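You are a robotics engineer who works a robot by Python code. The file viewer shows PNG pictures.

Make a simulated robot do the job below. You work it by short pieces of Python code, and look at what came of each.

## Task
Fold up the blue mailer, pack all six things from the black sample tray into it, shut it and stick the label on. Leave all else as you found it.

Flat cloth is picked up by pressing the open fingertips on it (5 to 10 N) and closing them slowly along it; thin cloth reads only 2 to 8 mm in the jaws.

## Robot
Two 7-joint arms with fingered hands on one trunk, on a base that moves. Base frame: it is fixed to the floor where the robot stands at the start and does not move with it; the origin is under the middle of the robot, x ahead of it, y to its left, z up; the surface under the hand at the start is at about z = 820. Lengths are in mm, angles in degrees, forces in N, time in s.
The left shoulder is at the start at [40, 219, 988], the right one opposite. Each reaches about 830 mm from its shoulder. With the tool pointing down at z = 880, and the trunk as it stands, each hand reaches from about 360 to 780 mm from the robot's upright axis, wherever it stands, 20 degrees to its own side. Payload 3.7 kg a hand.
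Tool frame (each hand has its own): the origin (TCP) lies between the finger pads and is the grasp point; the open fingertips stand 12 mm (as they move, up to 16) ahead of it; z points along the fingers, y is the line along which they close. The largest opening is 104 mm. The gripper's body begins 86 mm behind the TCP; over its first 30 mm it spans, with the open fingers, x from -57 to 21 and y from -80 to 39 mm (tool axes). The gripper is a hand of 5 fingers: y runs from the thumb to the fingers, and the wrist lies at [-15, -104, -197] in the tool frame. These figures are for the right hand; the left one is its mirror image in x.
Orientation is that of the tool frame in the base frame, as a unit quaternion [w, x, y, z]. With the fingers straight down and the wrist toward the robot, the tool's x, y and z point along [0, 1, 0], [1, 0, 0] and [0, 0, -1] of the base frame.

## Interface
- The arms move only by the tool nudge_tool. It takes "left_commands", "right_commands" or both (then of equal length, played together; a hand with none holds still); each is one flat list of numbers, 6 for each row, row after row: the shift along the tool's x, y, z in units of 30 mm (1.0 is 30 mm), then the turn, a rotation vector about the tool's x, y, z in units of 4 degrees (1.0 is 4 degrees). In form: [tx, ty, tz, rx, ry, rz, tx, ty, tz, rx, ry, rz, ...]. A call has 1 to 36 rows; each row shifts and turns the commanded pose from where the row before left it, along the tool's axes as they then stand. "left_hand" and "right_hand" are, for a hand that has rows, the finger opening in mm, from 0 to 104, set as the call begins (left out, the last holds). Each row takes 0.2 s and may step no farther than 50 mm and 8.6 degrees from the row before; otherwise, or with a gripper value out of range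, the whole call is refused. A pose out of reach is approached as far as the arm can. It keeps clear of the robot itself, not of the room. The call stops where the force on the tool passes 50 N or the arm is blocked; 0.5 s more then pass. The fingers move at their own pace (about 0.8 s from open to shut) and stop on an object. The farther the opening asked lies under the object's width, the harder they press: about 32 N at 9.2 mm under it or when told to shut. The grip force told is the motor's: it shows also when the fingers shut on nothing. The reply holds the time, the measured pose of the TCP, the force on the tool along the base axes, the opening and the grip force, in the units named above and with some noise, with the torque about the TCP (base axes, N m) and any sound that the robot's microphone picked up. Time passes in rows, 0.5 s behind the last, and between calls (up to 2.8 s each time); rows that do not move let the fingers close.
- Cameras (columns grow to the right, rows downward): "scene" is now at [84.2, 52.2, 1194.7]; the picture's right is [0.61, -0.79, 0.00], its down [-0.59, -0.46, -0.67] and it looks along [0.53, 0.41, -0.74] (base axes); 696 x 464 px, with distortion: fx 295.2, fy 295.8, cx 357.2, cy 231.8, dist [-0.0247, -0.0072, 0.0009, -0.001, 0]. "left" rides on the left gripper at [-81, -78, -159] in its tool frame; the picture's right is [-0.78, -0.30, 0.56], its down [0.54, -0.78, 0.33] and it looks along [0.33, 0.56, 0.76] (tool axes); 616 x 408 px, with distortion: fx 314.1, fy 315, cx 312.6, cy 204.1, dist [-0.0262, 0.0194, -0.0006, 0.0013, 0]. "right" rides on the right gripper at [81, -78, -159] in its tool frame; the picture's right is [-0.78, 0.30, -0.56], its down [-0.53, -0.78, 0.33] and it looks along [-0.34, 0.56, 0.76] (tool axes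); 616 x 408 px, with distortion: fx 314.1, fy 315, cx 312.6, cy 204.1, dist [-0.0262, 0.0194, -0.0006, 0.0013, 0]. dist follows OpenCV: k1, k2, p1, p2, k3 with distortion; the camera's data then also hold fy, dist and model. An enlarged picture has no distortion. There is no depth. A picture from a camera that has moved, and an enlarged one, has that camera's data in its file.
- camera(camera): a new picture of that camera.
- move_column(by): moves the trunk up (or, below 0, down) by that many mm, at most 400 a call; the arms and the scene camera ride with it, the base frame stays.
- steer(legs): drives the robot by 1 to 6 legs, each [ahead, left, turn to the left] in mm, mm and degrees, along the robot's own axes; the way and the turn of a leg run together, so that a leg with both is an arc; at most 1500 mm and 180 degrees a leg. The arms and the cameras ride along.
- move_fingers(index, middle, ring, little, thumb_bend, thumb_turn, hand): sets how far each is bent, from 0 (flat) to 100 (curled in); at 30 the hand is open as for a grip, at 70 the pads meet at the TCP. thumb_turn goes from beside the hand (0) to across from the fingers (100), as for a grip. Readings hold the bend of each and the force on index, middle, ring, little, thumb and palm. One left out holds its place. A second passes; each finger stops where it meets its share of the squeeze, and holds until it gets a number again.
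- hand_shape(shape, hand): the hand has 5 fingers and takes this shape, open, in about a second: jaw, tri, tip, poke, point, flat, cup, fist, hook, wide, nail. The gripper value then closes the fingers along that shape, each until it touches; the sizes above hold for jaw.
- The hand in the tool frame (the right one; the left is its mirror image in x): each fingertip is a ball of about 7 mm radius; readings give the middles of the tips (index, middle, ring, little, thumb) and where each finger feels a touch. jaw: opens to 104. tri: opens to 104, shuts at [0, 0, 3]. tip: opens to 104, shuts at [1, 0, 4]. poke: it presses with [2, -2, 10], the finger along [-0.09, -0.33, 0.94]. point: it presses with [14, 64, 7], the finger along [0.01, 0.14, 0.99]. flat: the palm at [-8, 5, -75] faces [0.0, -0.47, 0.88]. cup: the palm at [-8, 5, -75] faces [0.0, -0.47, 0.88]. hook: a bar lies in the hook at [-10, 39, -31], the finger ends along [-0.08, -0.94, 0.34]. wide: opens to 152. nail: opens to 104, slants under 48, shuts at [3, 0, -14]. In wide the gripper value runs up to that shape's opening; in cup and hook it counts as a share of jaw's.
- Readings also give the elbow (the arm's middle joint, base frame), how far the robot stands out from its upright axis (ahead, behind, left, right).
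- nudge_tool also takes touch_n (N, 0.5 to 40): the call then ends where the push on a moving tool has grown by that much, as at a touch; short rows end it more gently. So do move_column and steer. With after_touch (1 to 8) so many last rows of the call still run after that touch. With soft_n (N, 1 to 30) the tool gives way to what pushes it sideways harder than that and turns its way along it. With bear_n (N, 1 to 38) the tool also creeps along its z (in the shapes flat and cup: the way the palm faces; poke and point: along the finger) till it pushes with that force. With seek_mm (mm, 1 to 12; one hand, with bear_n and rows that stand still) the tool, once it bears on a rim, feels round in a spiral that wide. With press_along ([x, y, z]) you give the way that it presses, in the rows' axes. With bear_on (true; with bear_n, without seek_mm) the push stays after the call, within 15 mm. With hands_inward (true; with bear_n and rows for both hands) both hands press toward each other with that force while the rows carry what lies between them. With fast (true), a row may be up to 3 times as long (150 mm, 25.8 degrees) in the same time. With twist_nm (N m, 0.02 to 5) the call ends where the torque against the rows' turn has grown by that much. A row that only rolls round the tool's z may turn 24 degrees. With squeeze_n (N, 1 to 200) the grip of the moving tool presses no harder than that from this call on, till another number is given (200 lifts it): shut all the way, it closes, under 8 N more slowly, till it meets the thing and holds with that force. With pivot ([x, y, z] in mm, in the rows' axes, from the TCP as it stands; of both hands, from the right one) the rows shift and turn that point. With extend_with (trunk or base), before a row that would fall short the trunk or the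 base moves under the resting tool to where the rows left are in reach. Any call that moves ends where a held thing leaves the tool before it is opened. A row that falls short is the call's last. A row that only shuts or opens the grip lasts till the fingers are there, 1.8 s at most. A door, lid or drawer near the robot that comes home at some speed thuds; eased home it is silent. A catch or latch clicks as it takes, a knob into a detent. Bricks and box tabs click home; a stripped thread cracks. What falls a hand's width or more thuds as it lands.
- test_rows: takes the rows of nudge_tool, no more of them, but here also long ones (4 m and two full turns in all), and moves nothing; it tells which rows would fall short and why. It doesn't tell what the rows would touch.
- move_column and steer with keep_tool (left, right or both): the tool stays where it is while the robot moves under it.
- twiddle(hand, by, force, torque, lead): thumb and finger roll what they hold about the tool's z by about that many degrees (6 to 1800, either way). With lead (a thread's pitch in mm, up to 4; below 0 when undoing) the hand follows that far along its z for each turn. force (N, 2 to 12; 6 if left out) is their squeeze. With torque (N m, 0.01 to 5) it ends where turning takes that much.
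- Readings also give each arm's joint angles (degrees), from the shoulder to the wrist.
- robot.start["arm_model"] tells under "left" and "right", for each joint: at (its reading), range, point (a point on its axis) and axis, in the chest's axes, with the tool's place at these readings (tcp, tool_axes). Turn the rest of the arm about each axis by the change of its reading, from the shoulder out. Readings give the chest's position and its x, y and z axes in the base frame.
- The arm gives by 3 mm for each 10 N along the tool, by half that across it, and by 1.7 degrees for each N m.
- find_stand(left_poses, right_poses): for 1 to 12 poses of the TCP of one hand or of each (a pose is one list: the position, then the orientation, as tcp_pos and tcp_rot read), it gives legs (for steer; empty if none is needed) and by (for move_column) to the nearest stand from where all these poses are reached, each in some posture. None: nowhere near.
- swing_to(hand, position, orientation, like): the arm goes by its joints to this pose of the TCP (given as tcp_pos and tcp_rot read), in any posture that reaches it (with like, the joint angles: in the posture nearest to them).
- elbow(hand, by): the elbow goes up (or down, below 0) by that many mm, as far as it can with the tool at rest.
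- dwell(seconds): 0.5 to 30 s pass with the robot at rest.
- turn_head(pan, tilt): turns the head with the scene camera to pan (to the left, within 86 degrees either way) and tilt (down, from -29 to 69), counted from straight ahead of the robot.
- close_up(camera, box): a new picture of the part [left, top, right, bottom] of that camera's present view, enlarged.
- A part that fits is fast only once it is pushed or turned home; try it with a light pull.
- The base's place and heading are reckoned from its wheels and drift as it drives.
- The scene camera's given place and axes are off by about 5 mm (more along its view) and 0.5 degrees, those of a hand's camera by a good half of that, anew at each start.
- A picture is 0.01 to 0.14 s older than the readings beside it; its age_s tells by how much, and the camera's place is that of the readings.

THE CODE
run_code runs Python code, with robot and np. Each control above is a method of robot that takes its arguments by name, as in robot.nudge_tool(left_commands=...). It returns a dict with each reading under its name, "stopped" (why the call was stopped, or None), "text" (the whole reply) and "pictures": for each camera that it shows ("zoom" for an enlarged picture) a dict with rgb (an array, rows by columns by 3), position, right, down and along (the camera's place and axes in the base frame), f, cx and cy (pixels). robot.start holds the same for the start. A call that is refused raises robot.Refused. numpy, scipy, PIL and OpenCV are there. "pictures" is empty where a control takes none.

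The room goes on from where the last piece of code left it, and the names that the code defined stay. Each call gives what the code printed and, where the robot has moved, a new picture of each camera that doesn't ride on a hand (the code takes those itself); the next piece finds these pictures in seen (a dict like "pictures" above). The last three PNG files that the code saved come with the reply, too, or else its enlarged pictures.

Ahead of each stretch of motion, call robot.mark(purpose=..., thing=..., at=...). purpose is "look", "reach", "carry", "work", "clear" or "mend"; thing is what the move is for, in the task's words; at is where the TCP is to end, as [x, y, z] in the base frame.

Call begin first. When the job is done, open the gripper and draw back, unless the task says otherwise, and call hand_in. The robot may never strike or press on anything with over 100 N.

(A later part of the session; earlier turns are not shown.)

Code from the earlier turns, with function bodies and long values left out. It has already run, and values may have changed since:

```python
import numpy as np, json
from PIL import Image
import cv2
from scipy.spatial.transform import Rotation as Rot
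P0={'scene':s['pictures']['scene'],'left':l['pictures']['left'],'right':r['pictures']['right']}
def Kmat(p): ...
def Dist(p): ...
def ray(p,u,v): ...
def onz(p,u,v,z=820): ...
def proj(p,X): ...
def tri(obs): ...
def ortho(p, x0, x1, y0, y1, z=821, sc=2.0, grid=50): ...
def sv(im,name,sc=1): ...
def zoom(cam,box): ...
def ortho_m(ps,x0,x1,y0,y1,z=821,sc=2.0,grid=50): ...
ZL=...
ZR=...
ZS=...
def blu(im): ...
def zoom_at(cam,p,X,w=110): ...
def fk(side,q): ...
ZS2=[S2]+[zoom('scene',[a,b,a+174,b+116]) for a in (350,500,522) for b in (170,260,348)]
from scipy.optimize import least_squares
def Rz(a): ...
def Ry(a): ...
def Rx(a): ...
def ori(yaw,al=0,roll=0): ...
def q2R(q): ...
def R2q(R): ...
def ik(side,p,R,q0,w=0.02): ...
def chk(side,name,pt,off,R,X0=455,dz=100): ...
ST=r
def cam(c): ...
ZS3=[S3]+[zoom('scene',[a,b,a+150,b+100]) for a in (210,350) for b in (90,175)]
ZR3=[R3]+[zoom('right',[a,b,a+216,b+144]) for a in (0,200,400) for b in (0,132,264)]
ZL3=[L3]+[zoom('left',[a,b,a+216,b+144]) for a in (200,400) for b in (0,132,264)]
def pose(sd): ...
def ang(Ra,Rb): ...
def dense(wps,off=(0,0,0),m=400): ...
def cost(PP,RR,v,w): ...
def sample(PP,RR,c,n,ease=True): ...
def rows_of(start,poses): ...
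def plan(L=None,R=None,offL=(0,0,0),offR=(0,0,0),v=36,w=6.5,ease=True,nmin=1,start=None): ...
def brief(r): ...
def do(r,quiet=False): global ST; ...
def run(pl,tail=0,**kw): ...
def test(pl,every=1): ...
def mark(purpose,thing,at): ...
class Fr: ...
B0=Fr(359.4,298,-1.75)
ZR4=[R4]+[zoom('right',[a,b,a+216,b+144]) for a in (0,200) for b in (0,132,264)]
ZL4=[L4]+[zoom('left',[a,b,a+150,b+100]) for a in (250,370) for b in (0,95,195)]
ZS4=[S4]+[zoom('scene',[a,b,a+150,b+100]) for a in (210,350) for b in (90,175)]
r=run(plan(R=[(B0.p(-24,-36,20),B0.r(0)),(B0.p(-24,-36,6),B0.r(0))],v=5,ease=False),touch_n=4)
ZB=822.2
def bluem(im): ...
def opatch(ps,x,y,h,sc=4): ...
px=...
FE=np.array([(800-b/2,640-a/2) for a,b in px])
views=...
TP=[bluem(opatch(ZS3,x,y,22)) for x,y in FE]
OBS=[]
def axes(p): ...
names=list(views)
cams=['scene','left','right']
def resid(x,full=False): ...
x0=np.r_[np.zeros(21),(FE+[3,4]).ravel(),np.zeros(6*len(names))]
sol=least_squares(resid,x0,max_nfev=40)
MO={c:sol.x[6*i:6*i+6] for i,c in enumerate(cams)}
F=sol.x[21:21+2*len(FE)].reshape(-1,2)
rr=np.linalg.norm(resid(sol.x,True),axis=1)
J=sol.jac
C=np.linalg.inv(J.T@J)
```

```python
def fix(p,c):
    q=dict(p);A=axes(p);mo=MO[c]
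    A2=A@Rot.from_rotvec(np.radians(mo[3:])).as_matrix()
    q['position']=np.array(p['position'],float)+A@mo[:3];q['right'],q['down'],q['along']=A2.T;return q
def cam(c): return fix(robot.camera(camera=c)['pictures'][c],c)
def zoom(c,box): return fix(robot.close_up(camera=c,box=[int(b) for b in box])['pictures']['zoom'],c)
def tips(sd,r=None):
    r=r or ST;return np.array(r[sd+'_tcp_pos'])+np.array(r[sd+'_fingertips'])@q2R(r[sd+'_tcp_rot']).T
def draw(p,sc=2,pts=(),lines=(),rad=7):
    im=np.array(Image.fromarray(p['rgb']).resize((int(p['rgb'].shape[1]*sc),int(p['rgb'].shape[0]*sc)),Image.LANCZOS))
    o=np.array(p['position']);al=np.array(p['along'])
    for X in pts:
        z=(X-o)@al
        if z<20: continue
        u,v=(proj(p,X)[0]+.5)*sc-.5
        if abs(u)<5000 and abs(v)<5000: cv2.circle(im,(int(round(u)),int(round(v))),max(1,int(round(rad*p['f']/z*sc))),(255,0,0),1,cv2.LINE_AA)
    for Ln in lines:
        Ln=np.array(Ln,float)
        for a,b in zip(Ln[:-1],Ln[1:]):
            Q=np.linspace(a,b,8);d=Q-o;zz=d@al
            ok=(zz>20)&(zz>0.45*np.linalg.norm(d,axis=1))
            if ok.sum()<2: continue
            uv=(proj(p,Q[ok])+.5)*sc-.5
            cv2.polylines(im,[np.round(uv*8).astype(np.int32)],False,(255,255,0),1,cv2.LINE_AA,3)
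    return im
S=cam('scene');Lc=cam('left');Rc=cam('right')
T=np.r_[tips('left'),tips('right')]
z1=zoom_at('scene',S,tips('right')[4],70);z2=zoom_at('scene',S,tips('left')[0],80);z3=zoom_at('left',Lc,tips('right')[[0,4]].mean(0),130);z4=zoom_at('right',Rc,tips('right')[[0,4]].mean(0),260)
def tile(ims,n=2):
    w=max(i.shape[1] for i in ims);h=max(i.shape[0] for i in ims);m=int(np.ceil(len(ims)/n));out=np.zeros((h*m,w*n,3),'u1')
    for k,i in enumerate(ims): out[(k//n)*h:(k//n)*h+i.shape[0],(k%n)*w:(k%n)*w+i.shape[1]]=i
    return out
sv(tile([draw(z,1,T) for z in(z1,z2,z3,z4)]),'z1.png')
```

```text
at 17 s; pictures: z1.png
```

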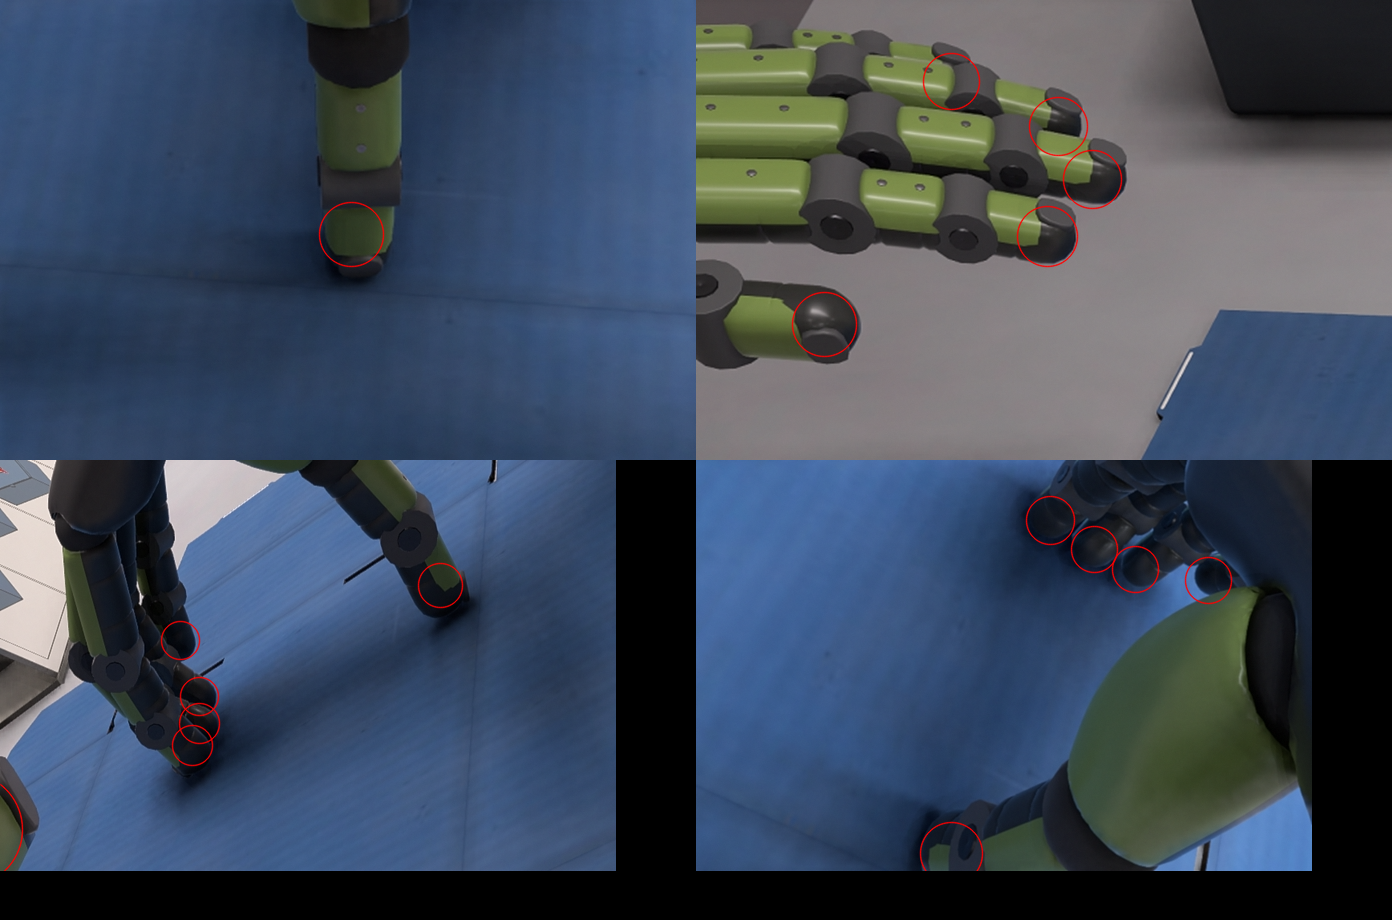

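```python
B0=Fr(362.2,304.6,-1.7);B1=Fr(193.7,279,4.05)
def boxlines(B,fw=0,bw=0,lid=0,tuck=0,fl=(0,0),fe=(0,0),be=(0,0),so=(0,0),si=(0,0),pitch=0):
    """angles in deg; pairs are (left,right). mid-plane lines"""
    L={}
    def T(R,t): return (np.array(R,float),np.array(t,float))
    def mul(a,b): return (a[0]@b[0],a[0]@b[1]+a[1])
    def put(n,tr,P): L[n]=np.array([B.o+B.R@(tr[0]@np.array([a,b,0.])+tr[1]) for a,b in P])
    F=mul(T(Ry(-pitch),[-30,0,0]),T(np.eye(3),[30,0,1.2]))
    put('floor',F,[(-84.2,-127),(84.2,-127),(84.2,127),(-84.2,127),(-84.2,-127)])
    FW=mul(F,T(Ry(fw),[-84.2,0,0]));put('fw',FW,[(0,-125.5),(-80,-125.5),(-80,125.5),(0,125.5)])
    BW=mul(F,T(Ry(-bw),[84.2,0,0]));put('bw',BW,[(0,-124.5),(81.5,-124.5),(81.5,124.5),(0,124.5)])
    LD=mul(BW,T(Ry(-lid),[81.5,0,0]));put('lid',LD,[(0,-116.7),(163,-116.7),(163,116.7),(0,116.7)])
    TK=mul(LD,T(Ry(-tuck),[163,0,0]));put('tuck',TK,[(0,-112),(58,-112),(70,-105),(75,-93),(75,93),(70,105),(58,112),(0,112)])
    for k,s_ in enumerate((1,-1)):
        put('fe%d'%k,mul(FW,T(Rx(s_*fe[k]),[0,s_*125.5,0])),[(-2.5,0),(-2.5,s_*75),(-6,s_*79),(-63,s_*79),(-76,s_*55),(-78,0)])
        put('be%d'%k,mul(BW,T(Rx(s_*be[k]),[0,s_*124.5,0])),[(2.5,0),(2.5,s_*75),(6,s_*79),(63,s_*79),(76,s_*55),(79,0)])
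        put('fl%d'%k,mul(LD,T(Rx(s_*fl[k]),[0,s_*116.7,0])),[(2,0),(4,s_*12),(10,s_*24),(21,s_*37),(42,s_*54),(70,s_*72),(132,s_*72),(157,0)])
        SO=mul(F,T(Rx(s_*so[k]),[0,s_*127,0]));put('so%d'%k,SO,[(-85.5,0),(-85.5,s_*82),(85.5,s_*82),(85.5,0)])
        SI=mul(mul(SO,T(Rx(s_*si[k]/2),[0,s_*82,0])),T(Rx(s_*si[k]/2),[0,s_*6.5,0]));put('si%d'%k,SI,[(-81.5,0),(-78.3,s_*80),(78.3,s_*80),(81.5,0),(-81.5,0)])
    return L
p,Q=pose('right');hu=B0.inv(p);print(hu)
def Bmix(t): return Fr(*(B0.o[:2]*(1-t)+B1.o[:2]*t),B0.a*(1-t)+B1.a*t)
mark('work','the blue mailer',B1.p(*hu))
Bm=Bmix(.25)
pl=plan(R=[(Bm.p(*hu),Bm.r(0))],v=12)
rw=[0.]*18+rows_of(*pl['right'])
r=do(robot.nudge_tool(right_commands=rw,bear_n=8,bear_on=True))
S=cam('scene');z=zoom('scene',[190,80,520,300])
sv(draw(z,2,lines=boxlines(Bm).values()),'z1.png')
```

```text
[-28.32409911 -40.05790072  14.9       ]
t 19.2 stopped: None
  l [300.4, 634.7, 891.4] F [0.3, 0.2, -0.2] open 96.0 ff [0.0, 0.0, 0.0, 0.0, 0.1, 0.0] q [70, 48, -58, 41, 129, -87, -88]
  r [292.9, 258.9, 834.3] F [0.1, 0.9, 5.7] open 78.0 ff [0.0, 6.6, 0.0, 0.0, 0.0, 0.0] q [89, 20, -102, 96, -130, 74, -90]
  # right joints allow a turn about the tool's z of: [110.0, -50.0]
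at 19 s; pictures: scene, z1.png
```

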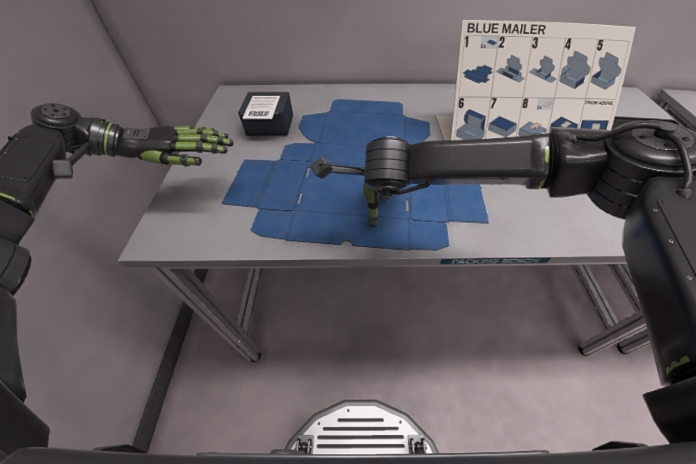

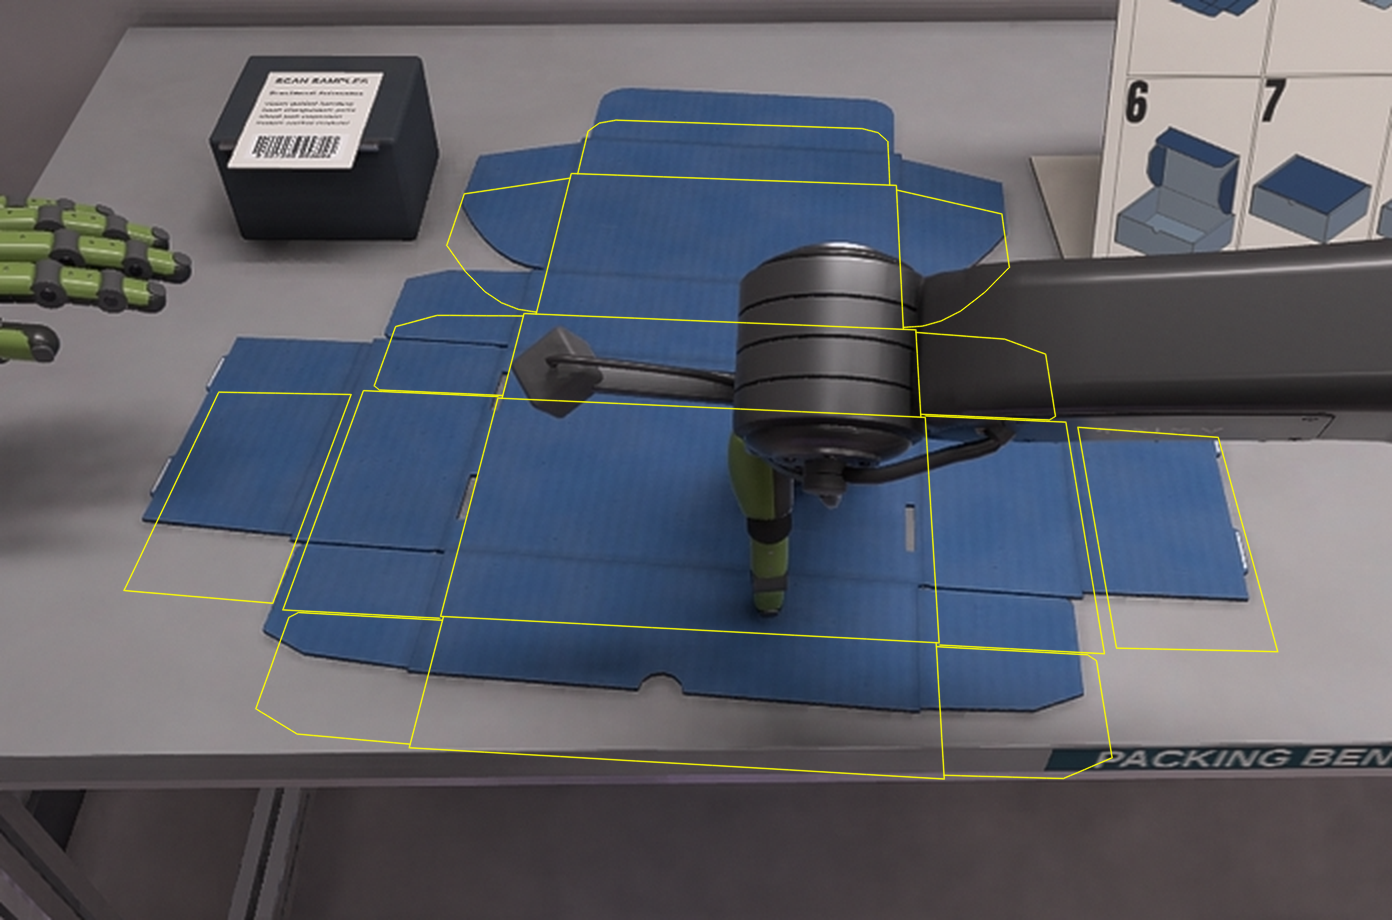

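```python
print(ST['right_touch'] if 'right_touch' in ST else None)
mark('mend','the blue mailer',B0.p(8,-10,0))
r=do(robot.hand_shape(shape='wide',hand='right'))
print(r['right_fingertips'],r['right_bend'])
Lc=cam('left');z3=zoom_at('left',Lc,tips('right')[[0,4]].mean(0),170)
sv(draw(z3,2,tips('right')),'z1.png')
```

```text
[None, [-9.8, 46.9, 12.1], None, None, None]
t 20.1 stopped: None
  l [300.7, 634.9, 891.4] F [0.0, -0.2, -0.8] open 96.0 ff [0.1, 0.1, 0.0, 0.0, 0.0, 0.0] q [70, 48, -58, 41, 129, -87, -88]
  r [293.2, 257.8, 829.2] F [0.0, -0.1, -0.4] open 151.0 ff [0.0, 0.0, 0.0, 0.0, 0.0, 0.1] q [89, 20, -103, 96, -130, 74, -90]
[[6.2, 80.6, -14.8], [-11.4, 81.8, -12.4], [-28.6, 81.8, -14.3], [-45.1, 75.0, -34.1], [-0.5, -83.2, -13.9]] [15.0, 16.0, 14.0, 3.0, 0.0, 100.0]
at 20 s; pictures: scene, z1.png
```

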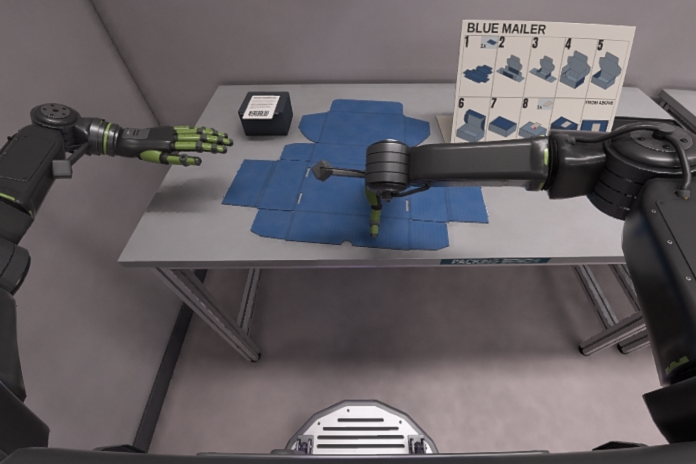

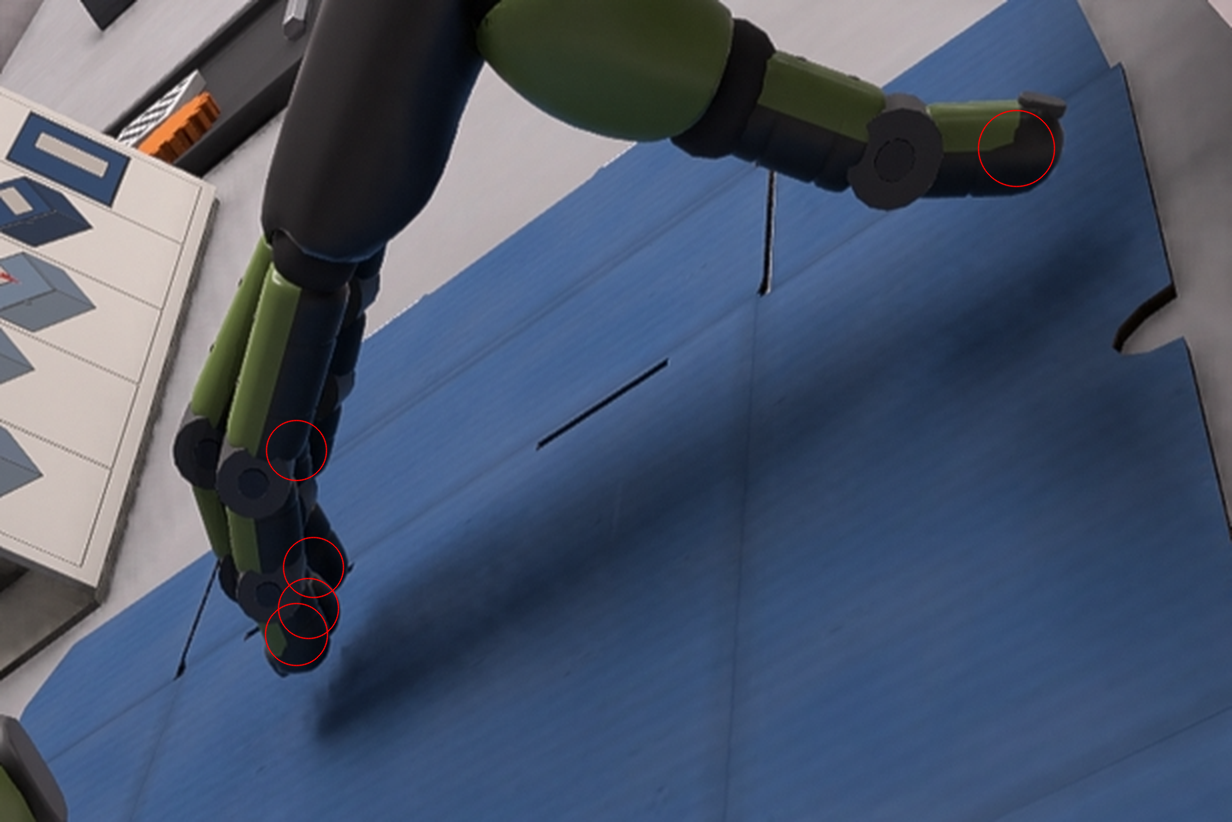

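```python
mark('reach','the blue mailer',B0.p(12,-5,-3))
r=run(plan(R=[(B0.p(-5,-12,10),B0.r(0,.5)),(B0.p(12,-5,0),B0.r(0,.5))],v=22))
r=do(robot.nudge_tool(right_commands=[0.]*24,bear_n=7,bear_on=True));print(r.get('right_touch'),r['right_fingertips'])
p,Q=pose('right');hu=B0.inv(p);print(hu)
mark('work','the blue mailer',B1.p(*hu))
Bm=Bmix(.25)
r=run(plan(R=[(Bm.p(*hu),Bm.r(0,.5))],v=12),bear_n=7,bear_on=True);print(r.get('right_touch'))
S=cam('scene');z=zoom('scene',[190,80,520,300])
sv(draw(z,2,lines=boxlines(Bm).values()),'z1.png')
```

```text
t 21.9 stopped: None
  l [300.5, 634.9, 891.4] F [0.3, 0.1, 0.2] open 96.0 ff [0.0, 0.0, 0.1, 0.0, 0.1, 0.1] q [70, 49, -58, 42, 129, -87, -88]
  r [372.5, 299.7, 820.1] F [0.0, 0.7, 0.3] open 151.6 ff [0.1, 0.0, 0.0, 0.0, 0.0, 0.1] q [87, 7, -102, 68, -126, 66, -101]
  # right joints allow a turn about the tool's z of: [50.0, -40.0]
t 22.9 stopped: None
  l [300.0, 634.7, 891.7] F [-0.7, 0.0, -0.8] open 96.0 ff [0.0, 0.0, 0.0, 0.0, 0.1, 0.0] q [70, 48, -58, 41, 129, -87, -88]
  r [372.6, 298.3, 814.6] F [-1.8, -0.2, 6.7] open 151.9 ff [0.1, 4.0, 0.0, 0.1, 2.8, 0.0] q [86, 7, -102, 68, -127, 65, -101]
  # right joints allow a turn about the tool's z of: [50.0, -40.0]
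[None, [-10.1, 88.6, -6.1], None, None, [0.4, -84.4, -9.7]] [[5.6, 82.1, -14.8], [-11.2, 83.9, -14.1], [-27.9, 82.9, -16.5], [-45.3, 75.3, -36.3], [-0.6, -83.5, -15.1]]
[10.58231988 -5.98869818 -5.4       ]
t 24.4 stopped: None
  l [300.5, 634.9, 891.4] F [0.0, -1.0, 0.1] open 96.0 ff [0.0, 0.1, 0.0, 0.0, 0.1, 0.1] q [70, 48, -58, 41, 129, -87, -88]
  r [332.8, 293.8, 814.1] F [2.6, 0.2, 5.1] open 152.0 ff [0.3, 5.0, 0.0, 0.1, 2.5, 0.0] q [87, 11, -103, 80, -130, 69, -94]
  # right joints allow a turn about the tool's z of: [70.0, -50.0]
[None, [-11.7, 86.7, -7.9], None, None, [-0.5, -84.1, -9.7]]
at 24 s; pictures: scene, z1.png
```

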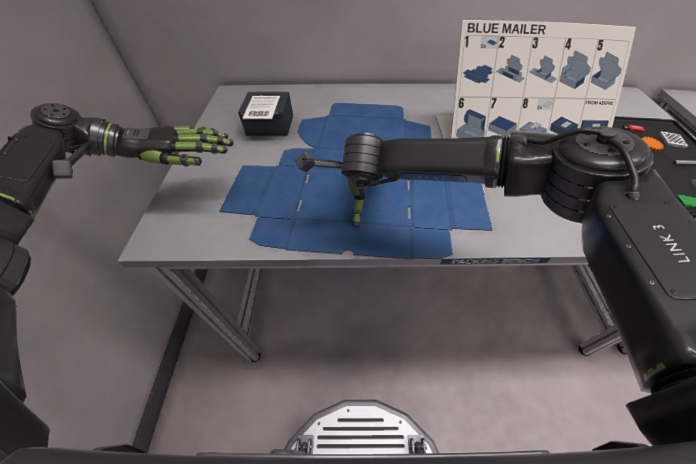

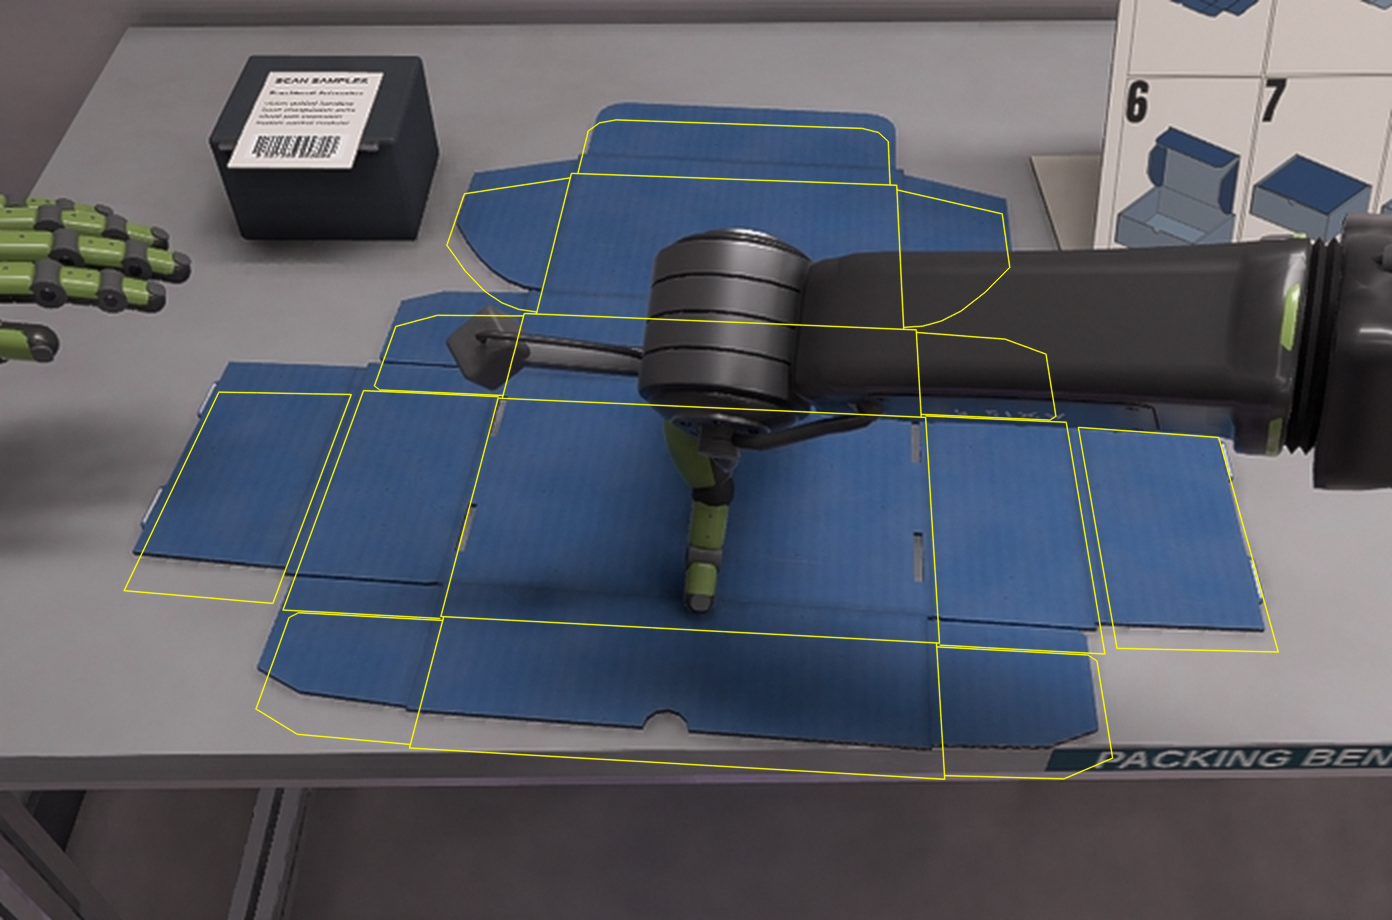

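```python
def blue_edges(ps,z=ZB,box=(0,800,-80,680),sc=2):
    im=ortho_m(ps,*box,z=z,sc=sc,grid=0);return im
def fit_flat(ps,B,feats,z=ZB):
    """find blank features by their patches; returns frame"""
    A=[];Bs=[]
    for i in feats:
        X=B.p(*FL[i],0);im=opatch(ps,X[0],X[1],52)
        M=cv2.getRotationMatrix2D((88,88),B.a+1.7,1);tp=cv2.warpAffine(TP[i],M,(176,176),borderMode=cv2.BORDER_REPLICATE)
        m=cv2.matchTemplate(bluem(im),tp,cv2.TM_CCOEFF_NORMED);_,mx,_,(cx,cy)=cv2.minMaxLoc(m)
        if mx>.85: A.append(FL[i]);Bs.append([X[0]+(120-cy)/4,X[1]+(120-cx)/4])
    A=np.array(A);Bs=np.array(Bs)
    f=lambda x:(A@Rz(x[2])[:2,:2].T+x[:2]-Bs).ravel()
    s_=least_squares(f,[*B.o[:2],B.a],loss='cauchy');print('fit',np.round(s_.x,2),len(A),np.round(np.abs(s_.fun).reshape(-1,2).max(1),1))
    return Fr(*s_.x)
FL=np.array([B0.inv([*f,820])[:2] for f in F])
Bc=fit_flat([z],Fr(341,302,-1.7),[0,1,2,4,6,7,8,10,11,12,13,17,22,23])
mark('mend','the blue mailer',Bc.p(62,0,-8))
r=do(robot.move_fingers(index=0,middle=0,ring=0,little=0,hand='right'));print(r['right_fingertips'])
```

```text
fit [338.83 301.    -1.32] 12 [ 0.2  0.6  0.1  0.4 24.5  0.8  0.5  0.1  0.1  0.4  0.2  0.3]
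t 25.8 stopped: None
  l [300.6, 634.9, 891.4] F [-0.2, 0.4, -0.3] open 96.0 ff [0.1, 0.0, 0.1, 0.0, 0.1, 0.2] q [70, 48, -58, 42, 129, -87, -88]
  r [331.1, 292.7, 812.7] F [1.7, -0.1, 4.3] open 165.5 ff [0.0, 0.0, 0.0, 0.1, 3.4, 0.1] q [87, 12, -103, 80, -129, 69, -94]
[[11.6, 95.9, -23.5], [-11.1, 101.9, -19.0], [-31.7, 96.7, -24.0], [-52.8, 77.1, -37.5], [-0.6, -83.7, -15.8]]
at 26 s; pictures: scene
```

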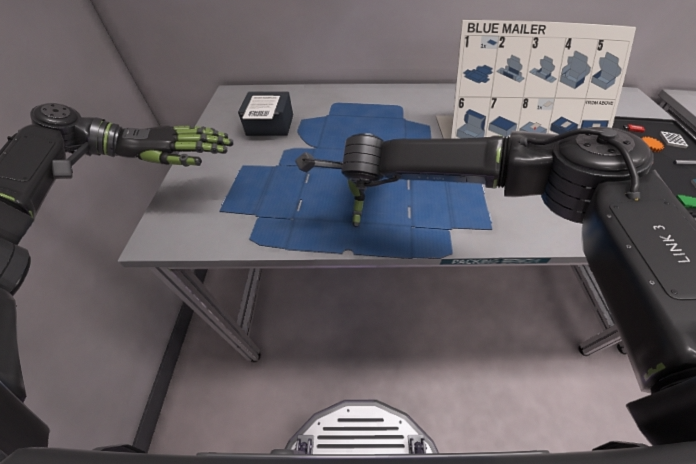

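```python
r=run(plan(R=[(Bc.p(-5,-7,5),Bc.r(0,0)),(Bc.p(50,-2,5),Bc.r(0,-1.6)),(Bc.p(65,0,-5),Bc.r(0,-1.6))],v=20))
r=do(robot.nudge_tool(right_commands=[0.]*18,bear_n=6,bear_on=True));print(r.get('right_touch'),r['right_fingertips'])
p,Q=pose('right');hu=Bc.inv(p);Qb=Bc.R.T@Q;print(hu)
if min(r['right_finger forces'][1],r['right_finger forces'][4])>0.8:
    mark('work','the blue mailer',B1.p(*hu))
    r=run(plan(R=[(B1.p(*hu),B1.R@Qb)],v=14),bear_n=6,bear_on=True);print(r.get('right_touch'))
S=cam('scene');z=zoom('scene',[170,100,530,340])
sv(draw(z,2,lines=boxlines(B1).values()),'z1.png')
```

```text
t 28.0 stopped: None
  l [300.6, 635.1, 891.3] F [-0.3, 0.1, -0.5] open 96.0 ff [0.1, 0.0, 0.1, 0.0, 0.0, 0.1] q [70, 49, -58, 42, 129, -87, -88]
  r [400.9, 301.1, 813.9] F [-0.1, -0.6, 0.7] open 165.0 ff [0.0, 0.0, 0.0, 0.1, 0.0, 0.1] q [85, 3, -101, 56, -122, 62, -110]
  # right joints allow a turn about the tool's z of: [40.0, -40.0]
t 29.1 stopped: None
  l [300.6, 634.9, 891.3] F [0.1, -0.2, 1.0] open 96.0 ff [0.0, 0.1, 0.0, 0.0, 0.0, 0.0] q [70, 48, -58, 42, 129, -87, -88]
  r [401.4, 301.4, 810.1] F [1.6, -0.5, 4.3] open 165.8 ff [0.0, 0.5, 0.0, 0.0, 4.1, 0.1] q [85, 3, -101, 55, -122, 62, -110]
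  # right joints allow a turn about the tool's z of: [40.0, -40.0]
[None, [-10.1, 106.7, -16.0], None, None, [-1.0, -84.8, -10.3]] [[11.6, 95.9, -23.5], [-9.7, 106.9, -21.3], [-31.7, 96.7, -24.0], [-52.8, 77.1, -37.5], [-0.6, -83.7, -15.8]]
[62.54095203  1.84165063 -9.9       ]
at 29 s; pictures: scene, z1.png
```

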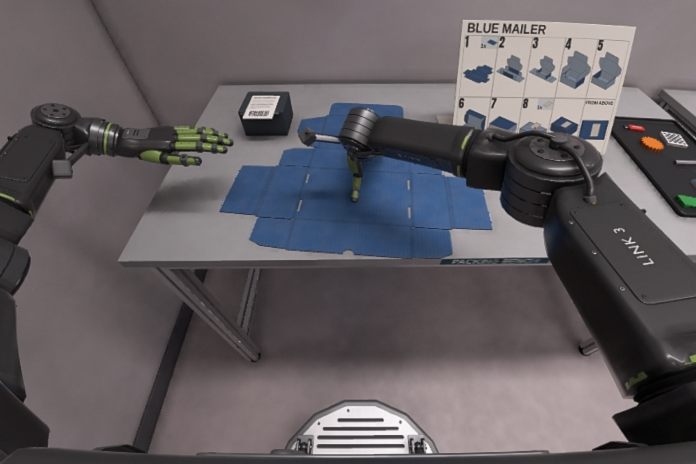

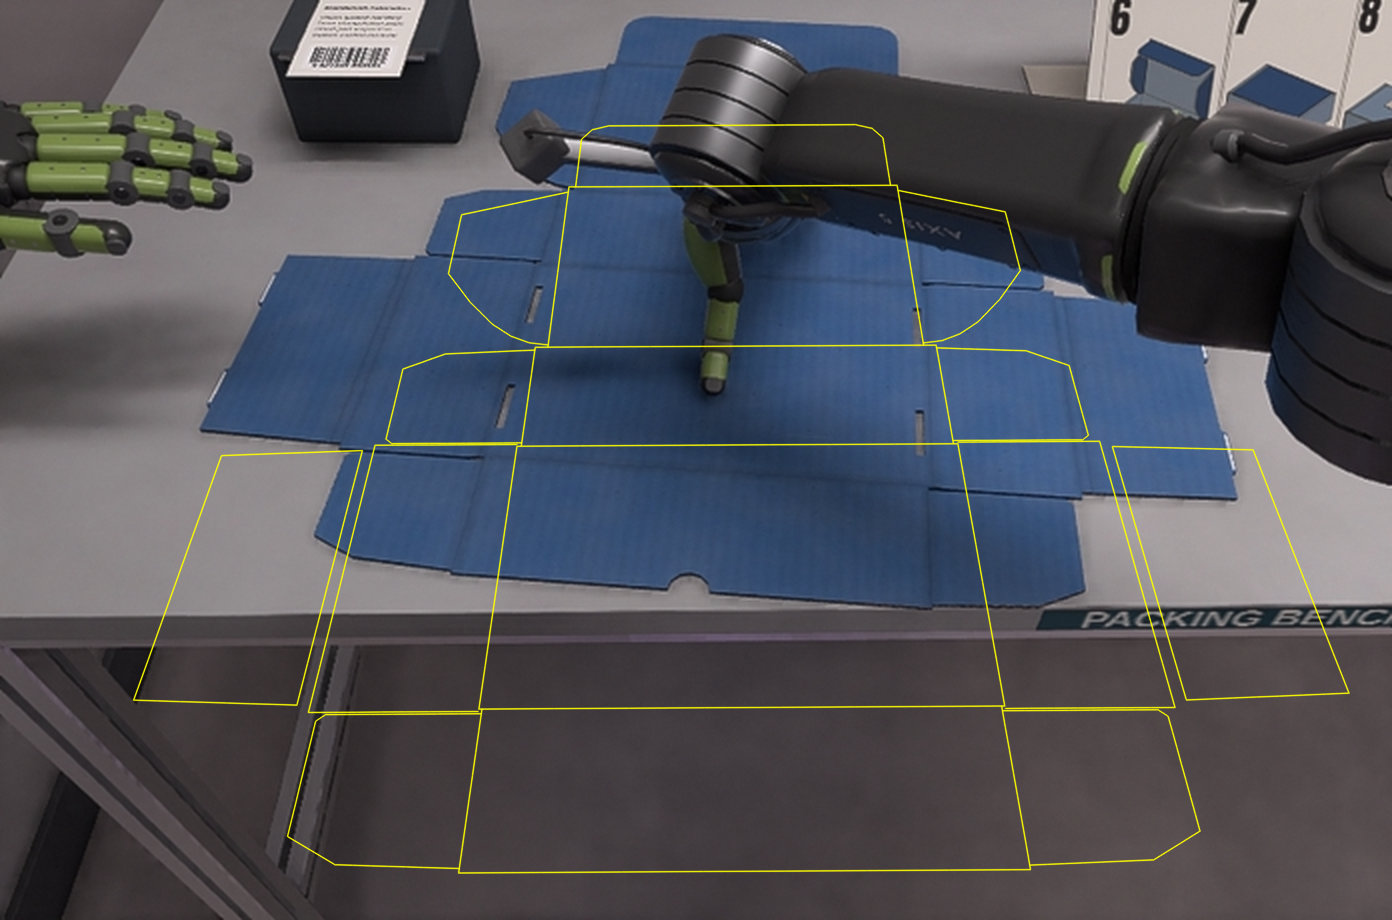

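```python
mark('work','the blue mailer',B1.p(*hu))
Qb2=Ry(0.6)@Qb
Bm=Fr(*(Bc.o[:2]*.93+B1.o[:2]*.07),Bc.a*.93+B1.a*.07)
r=run(plan(R=[(Bm.p(*hu),Bm.R@Qb2),(B1.p(*hu),B1.R@Qb2)],v=14),bear_n=6,bear_on=True);print(r.get('right_touch'))
S=cam('scene');z=zoom('scene',[170,100,530,340])
Bc=fit_flat([z],B1,[0,1,2,4,6,7,8,10,11,12,13,17,22,23])
sv(draw(z,2,lines=boxlines(Bc).values()),'z1.png')
```

```text
t 32.0 stopped: None
  l [300.0, 636.5, 892.1] F [-1.0, -0.5, 0.4] open 96.0 ff [0.0, 0.0, 0.0, 0.1, 0.1, 0.1] q [70, 48, -58, 41, 129, -87, -88]
  r [255.9, 286.5, 811.3] F [1.4, 2.4, 7.0] open 165.9 ff [0.0, 4.6, 0.1, 0.0, 2.1, 0.0] q [88, 17, -104, 99, -132, 74, -88]
  # right joints allow a turn about the tool's z of: [120.0, -50.0]
[None, [-9.9, 106.5, -14.2], None, None, [-1.6, -84.4, -8.7]]
fit [192.34 283.4    4.47] 14 [27.9 23.3 23.3 16.3 13.5  8.7 24.  23.7 24.7 22.8 24.2 23.6 23.1 22.9]
at 32 s; pictures: scene, z1.png
```

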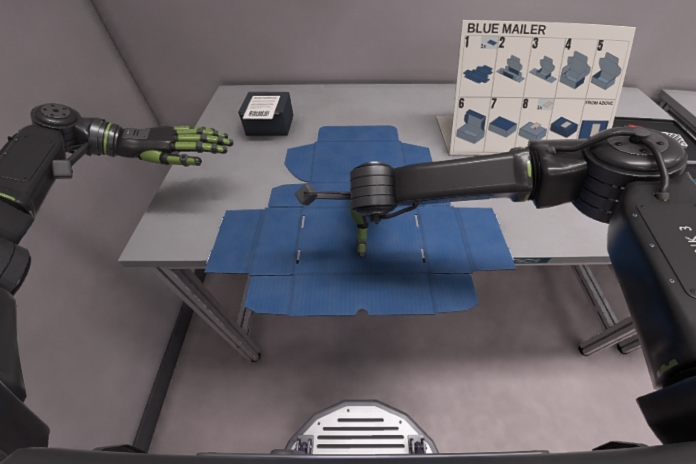

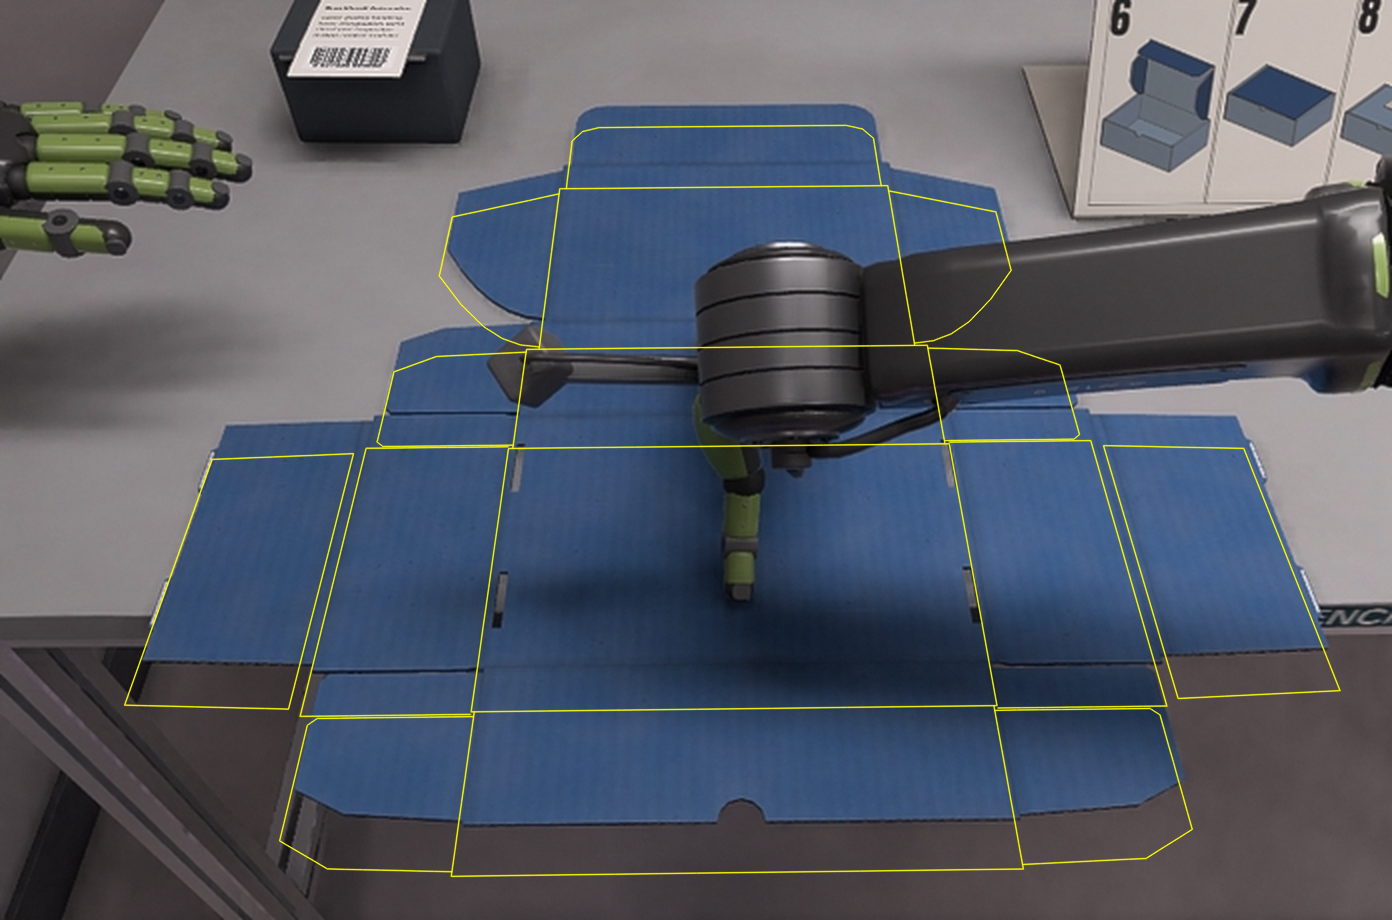

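```python
Bc=fit_flat([z],Fr(216,283,4.3),[0,1,2,4,6,7,8,10,11,12,13,17,22,23])
# table edge
E=[onz(S,*uv,z=819.7) for uv in [(130,261.6),(200,261.0),(560,257.5)]];print(np.round(E,1),[Bc.inv(e)[0] for e in E])
p,Q=pose('right')
d=Bc.R@np.array([-26,0,0.])
mark('work','the blue mailer',p+d)
r=run(plan(R=[(p+d,Q)],v=9),bear_n=6,bear_on=True);print(r.get('right_touch'))
S=cam('scene');z=zoom('scene',[170,100,530,340])
Bc=fit_flat([z],Fr(194,282,4.3),[0,1,2,4,6,7,8,10,11,12,13,17,22,23])
sv(ortho_m([S,z],0,350,-100,700,z=819.7,sc=1.7),'o1.png')
sv(draw(z,2,lines=boxlines(Bc).values()),'z1.png')
```

```text
fit [215.91 283.36   4.56] 14 [29.9  0.4  0.4  0.5  0.1 30.5  0.2  0.3  0.1  0.3  0.8  0.1  0.3  0.4]
[[ 130.1  731.8  819.7]
 [ 140.9  591.9  819.7]
 [ 194.1 -115.   819.7]] [np.float64(-49.92210877869336), np.float64(-50.223306050643394), np.float64(-53.38072435716034)]
t 32.9 stopped: stopped in row 3 (right hand): the held thing left the tool; the commanded pose is now the measured one
  l [300.2, 635.6, 892.6] F [0.6, 0.2, -0.2] open 96.0 ff [0.1, 0.1, 0.0, 0.0, 0.0, 0.1] q [70, 48, -58, 41, 129, -87, -88]
  r [248.5, 284.9, 811.2] F [-0.1, -1.1, 3.6] open 165.9 ff [0.1, 3.1, 0.0, 0.1, 1.2, 0.0] q [88, 17, -104, 101, -131, 75, -87]
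  # right joints allow a turn about the tool's z of: [130.0, -60.0]
  # stopped in row 3 (right hand): the held thing left the tool; the commanded pose is now the measured one
[None, [-10.9, 107.7, -14.9], None, None, [-0.1, -84.1, -9.6]]
fit [207.97 282.56   4.64] 14 [29.5  0.4  0.2 29.8 22.8 27.8  0.3  0.6  0.   0.   0.2  0.3  0.3  0.2]
at 33 s; pictures: scene, o1.png, z1.png
```

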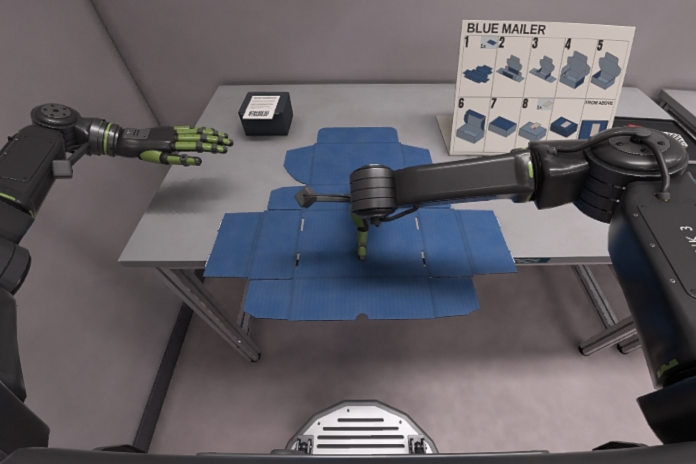

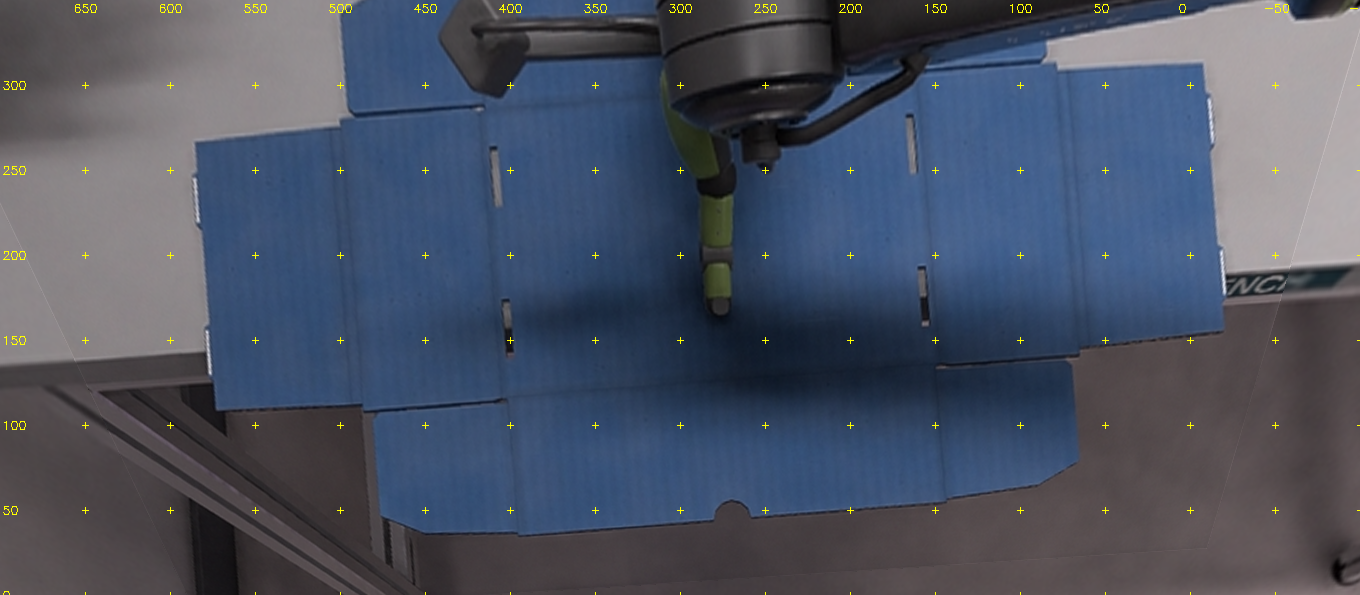

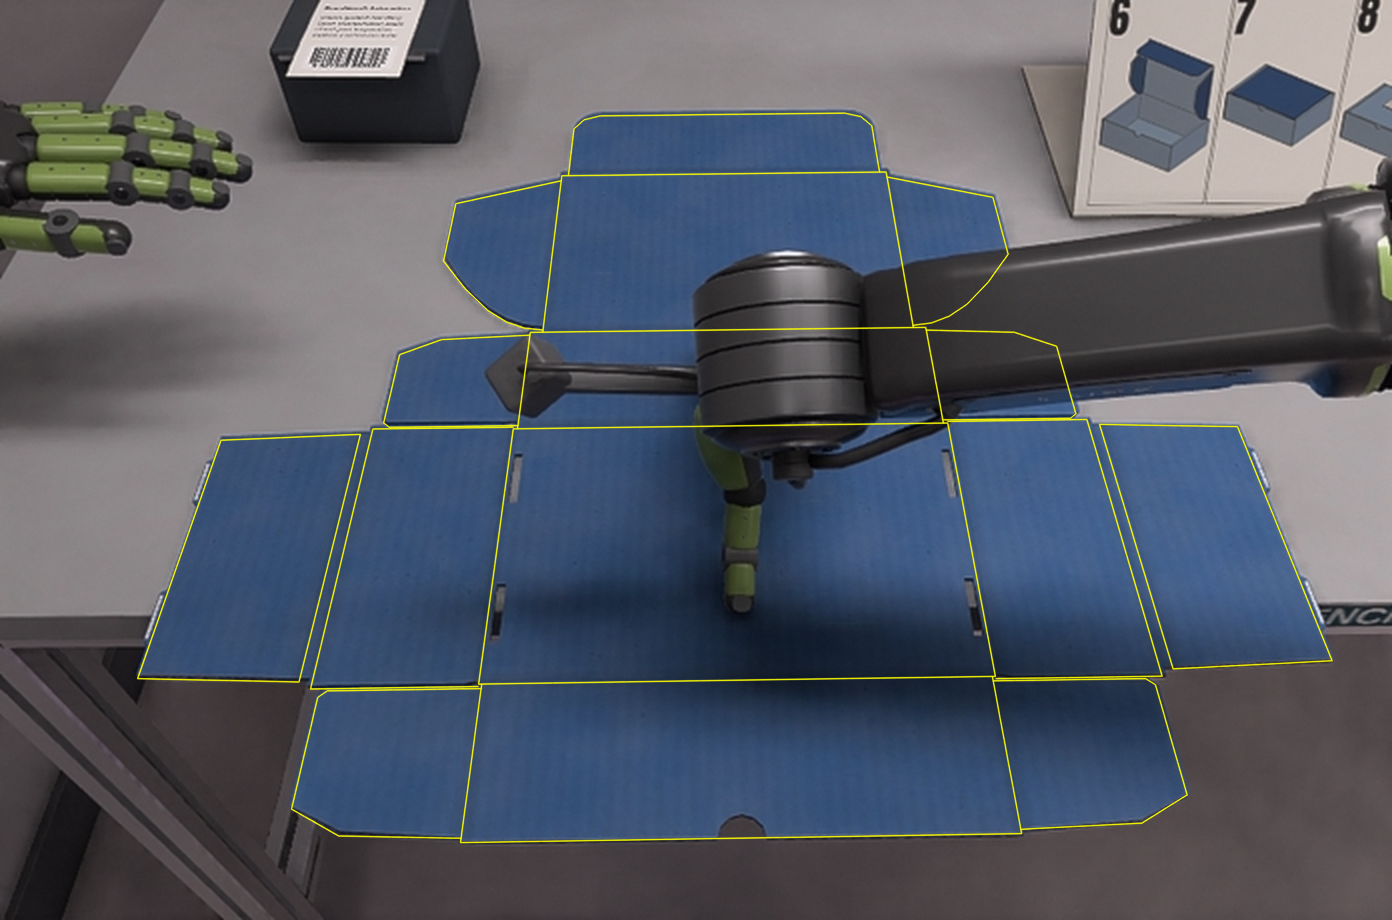

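```python
B=Fr(208,282.6,4.6);UE=-42.
mark('reach','the blue mailer',B.p(-28,-35,14))
r=run(plan(R=[(B.p(30,-5,15),B.r(0,0)),(B.p(5,-20,30),B.r(0,1))],v=22))
r=run(plan(R=[(B.p(-20,-32,28),B.r(0,1.5)),(B.p(-28,-35,18),B.r(0,1.5))],v=12),right_hand=80)
r=do(robot.nudge_tool(right_commands=[0.]*24,bear_n=5,bear_on=True));print(r.get('right_touch'),r['right_fingertips'])
print(B.inv(tips('right')))
S=cam('scene');z=zoom('scene',[170,100,530,340])
sv(draw(z,2,tips('right'),lines=boxlines(B).values()),'z1.png')
```

```text
t 33.9 stopped: stopped in row 3 (right hand): the held thing left the tool; the commanded pose is now the measured one
  l [301.8, 636.2, 890.7] F [-0.6, 0.7, -0.5] open 96.0 ff [0.0, 0.1, 0.0, 0.0, 0.0, 0.1] q [70, 48, -58, 41, 129, -87, -88]
  r [243.4, 284.1, 824.8] F [0.1, 0.8, -0.5] open 165.8 ff [0.0, 0.0, 0.1, 0.1, 0.0, 0.0] q [89, 18, -104, 104, -132, 76, -86]
  # right joints allow a turn about the tool's z of: [150.0, -60.0]
  # stopped in row 3 (right hand): the held thing left the tool; the commanded pose is now the measured one
t 35.9 stopped: None
  l [300.4, 634.7, 892.2] F [0.8, -0.2, 0.2] open 96.0 ff [0.0, 0.0, 0.1, 0.0, 0.0, 0.0] q [70, 48, -58, 41, 129, -87, -88]
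  r [184.2, 243.0, 838.7] F [-0.1, -0.3, 0.6] open 78.3 ff [0.0, 0.0, 0.0, 0.0, 0.0, 0.0] q [91, 26, -106, 122, -136, 84, -76]
  # right joints allow a turn about the tool's z of: [280.0, -60.0]
t 36.8 stopped: None
  l [300.1, 634.8, 892.3] F [0.2, -0.3, -0.2] open 96.0 ff [0.1, 0.0, 0.1, 0.0, 0.0, 0.1] q [70, 48, -58, 41, 129, -87, -88]
  r [184.6, 242.7, 835.6] F [-0.4, -0.4, 3.9] open 78.8 ff [0.0, 1.3, 0.0, 0.0, 3.2, 0.1] q [90, 26, -106, 122, -137, 83, -76]
  # right joints allow a turn about the tool's z of: [280.0, -60.0]
[None, [-9.6, 48.4, 11.7], None, None, [2.7, -54.0, 9.4]] [[5.4, 47.0, 4.1], [-10.1, 47.2, 4.1], [-27.7, 48.1, 0.5], [-41.9, 47.8, -15.0], [-1.6, -47.8, 2.6]]
[[ 20.578095   -32.59518154  12.73234747]
 [ 20.74058001 -48.09547482  12.66521505]
 [ 21.50535997 -65.7140686   16.20502647]
 [ 20.77332418 -79.984391    31.62585725]
 [-74.24580958 -39.36167703  11.76712292]]
at 37 s; pictures: scene, z1.png
```

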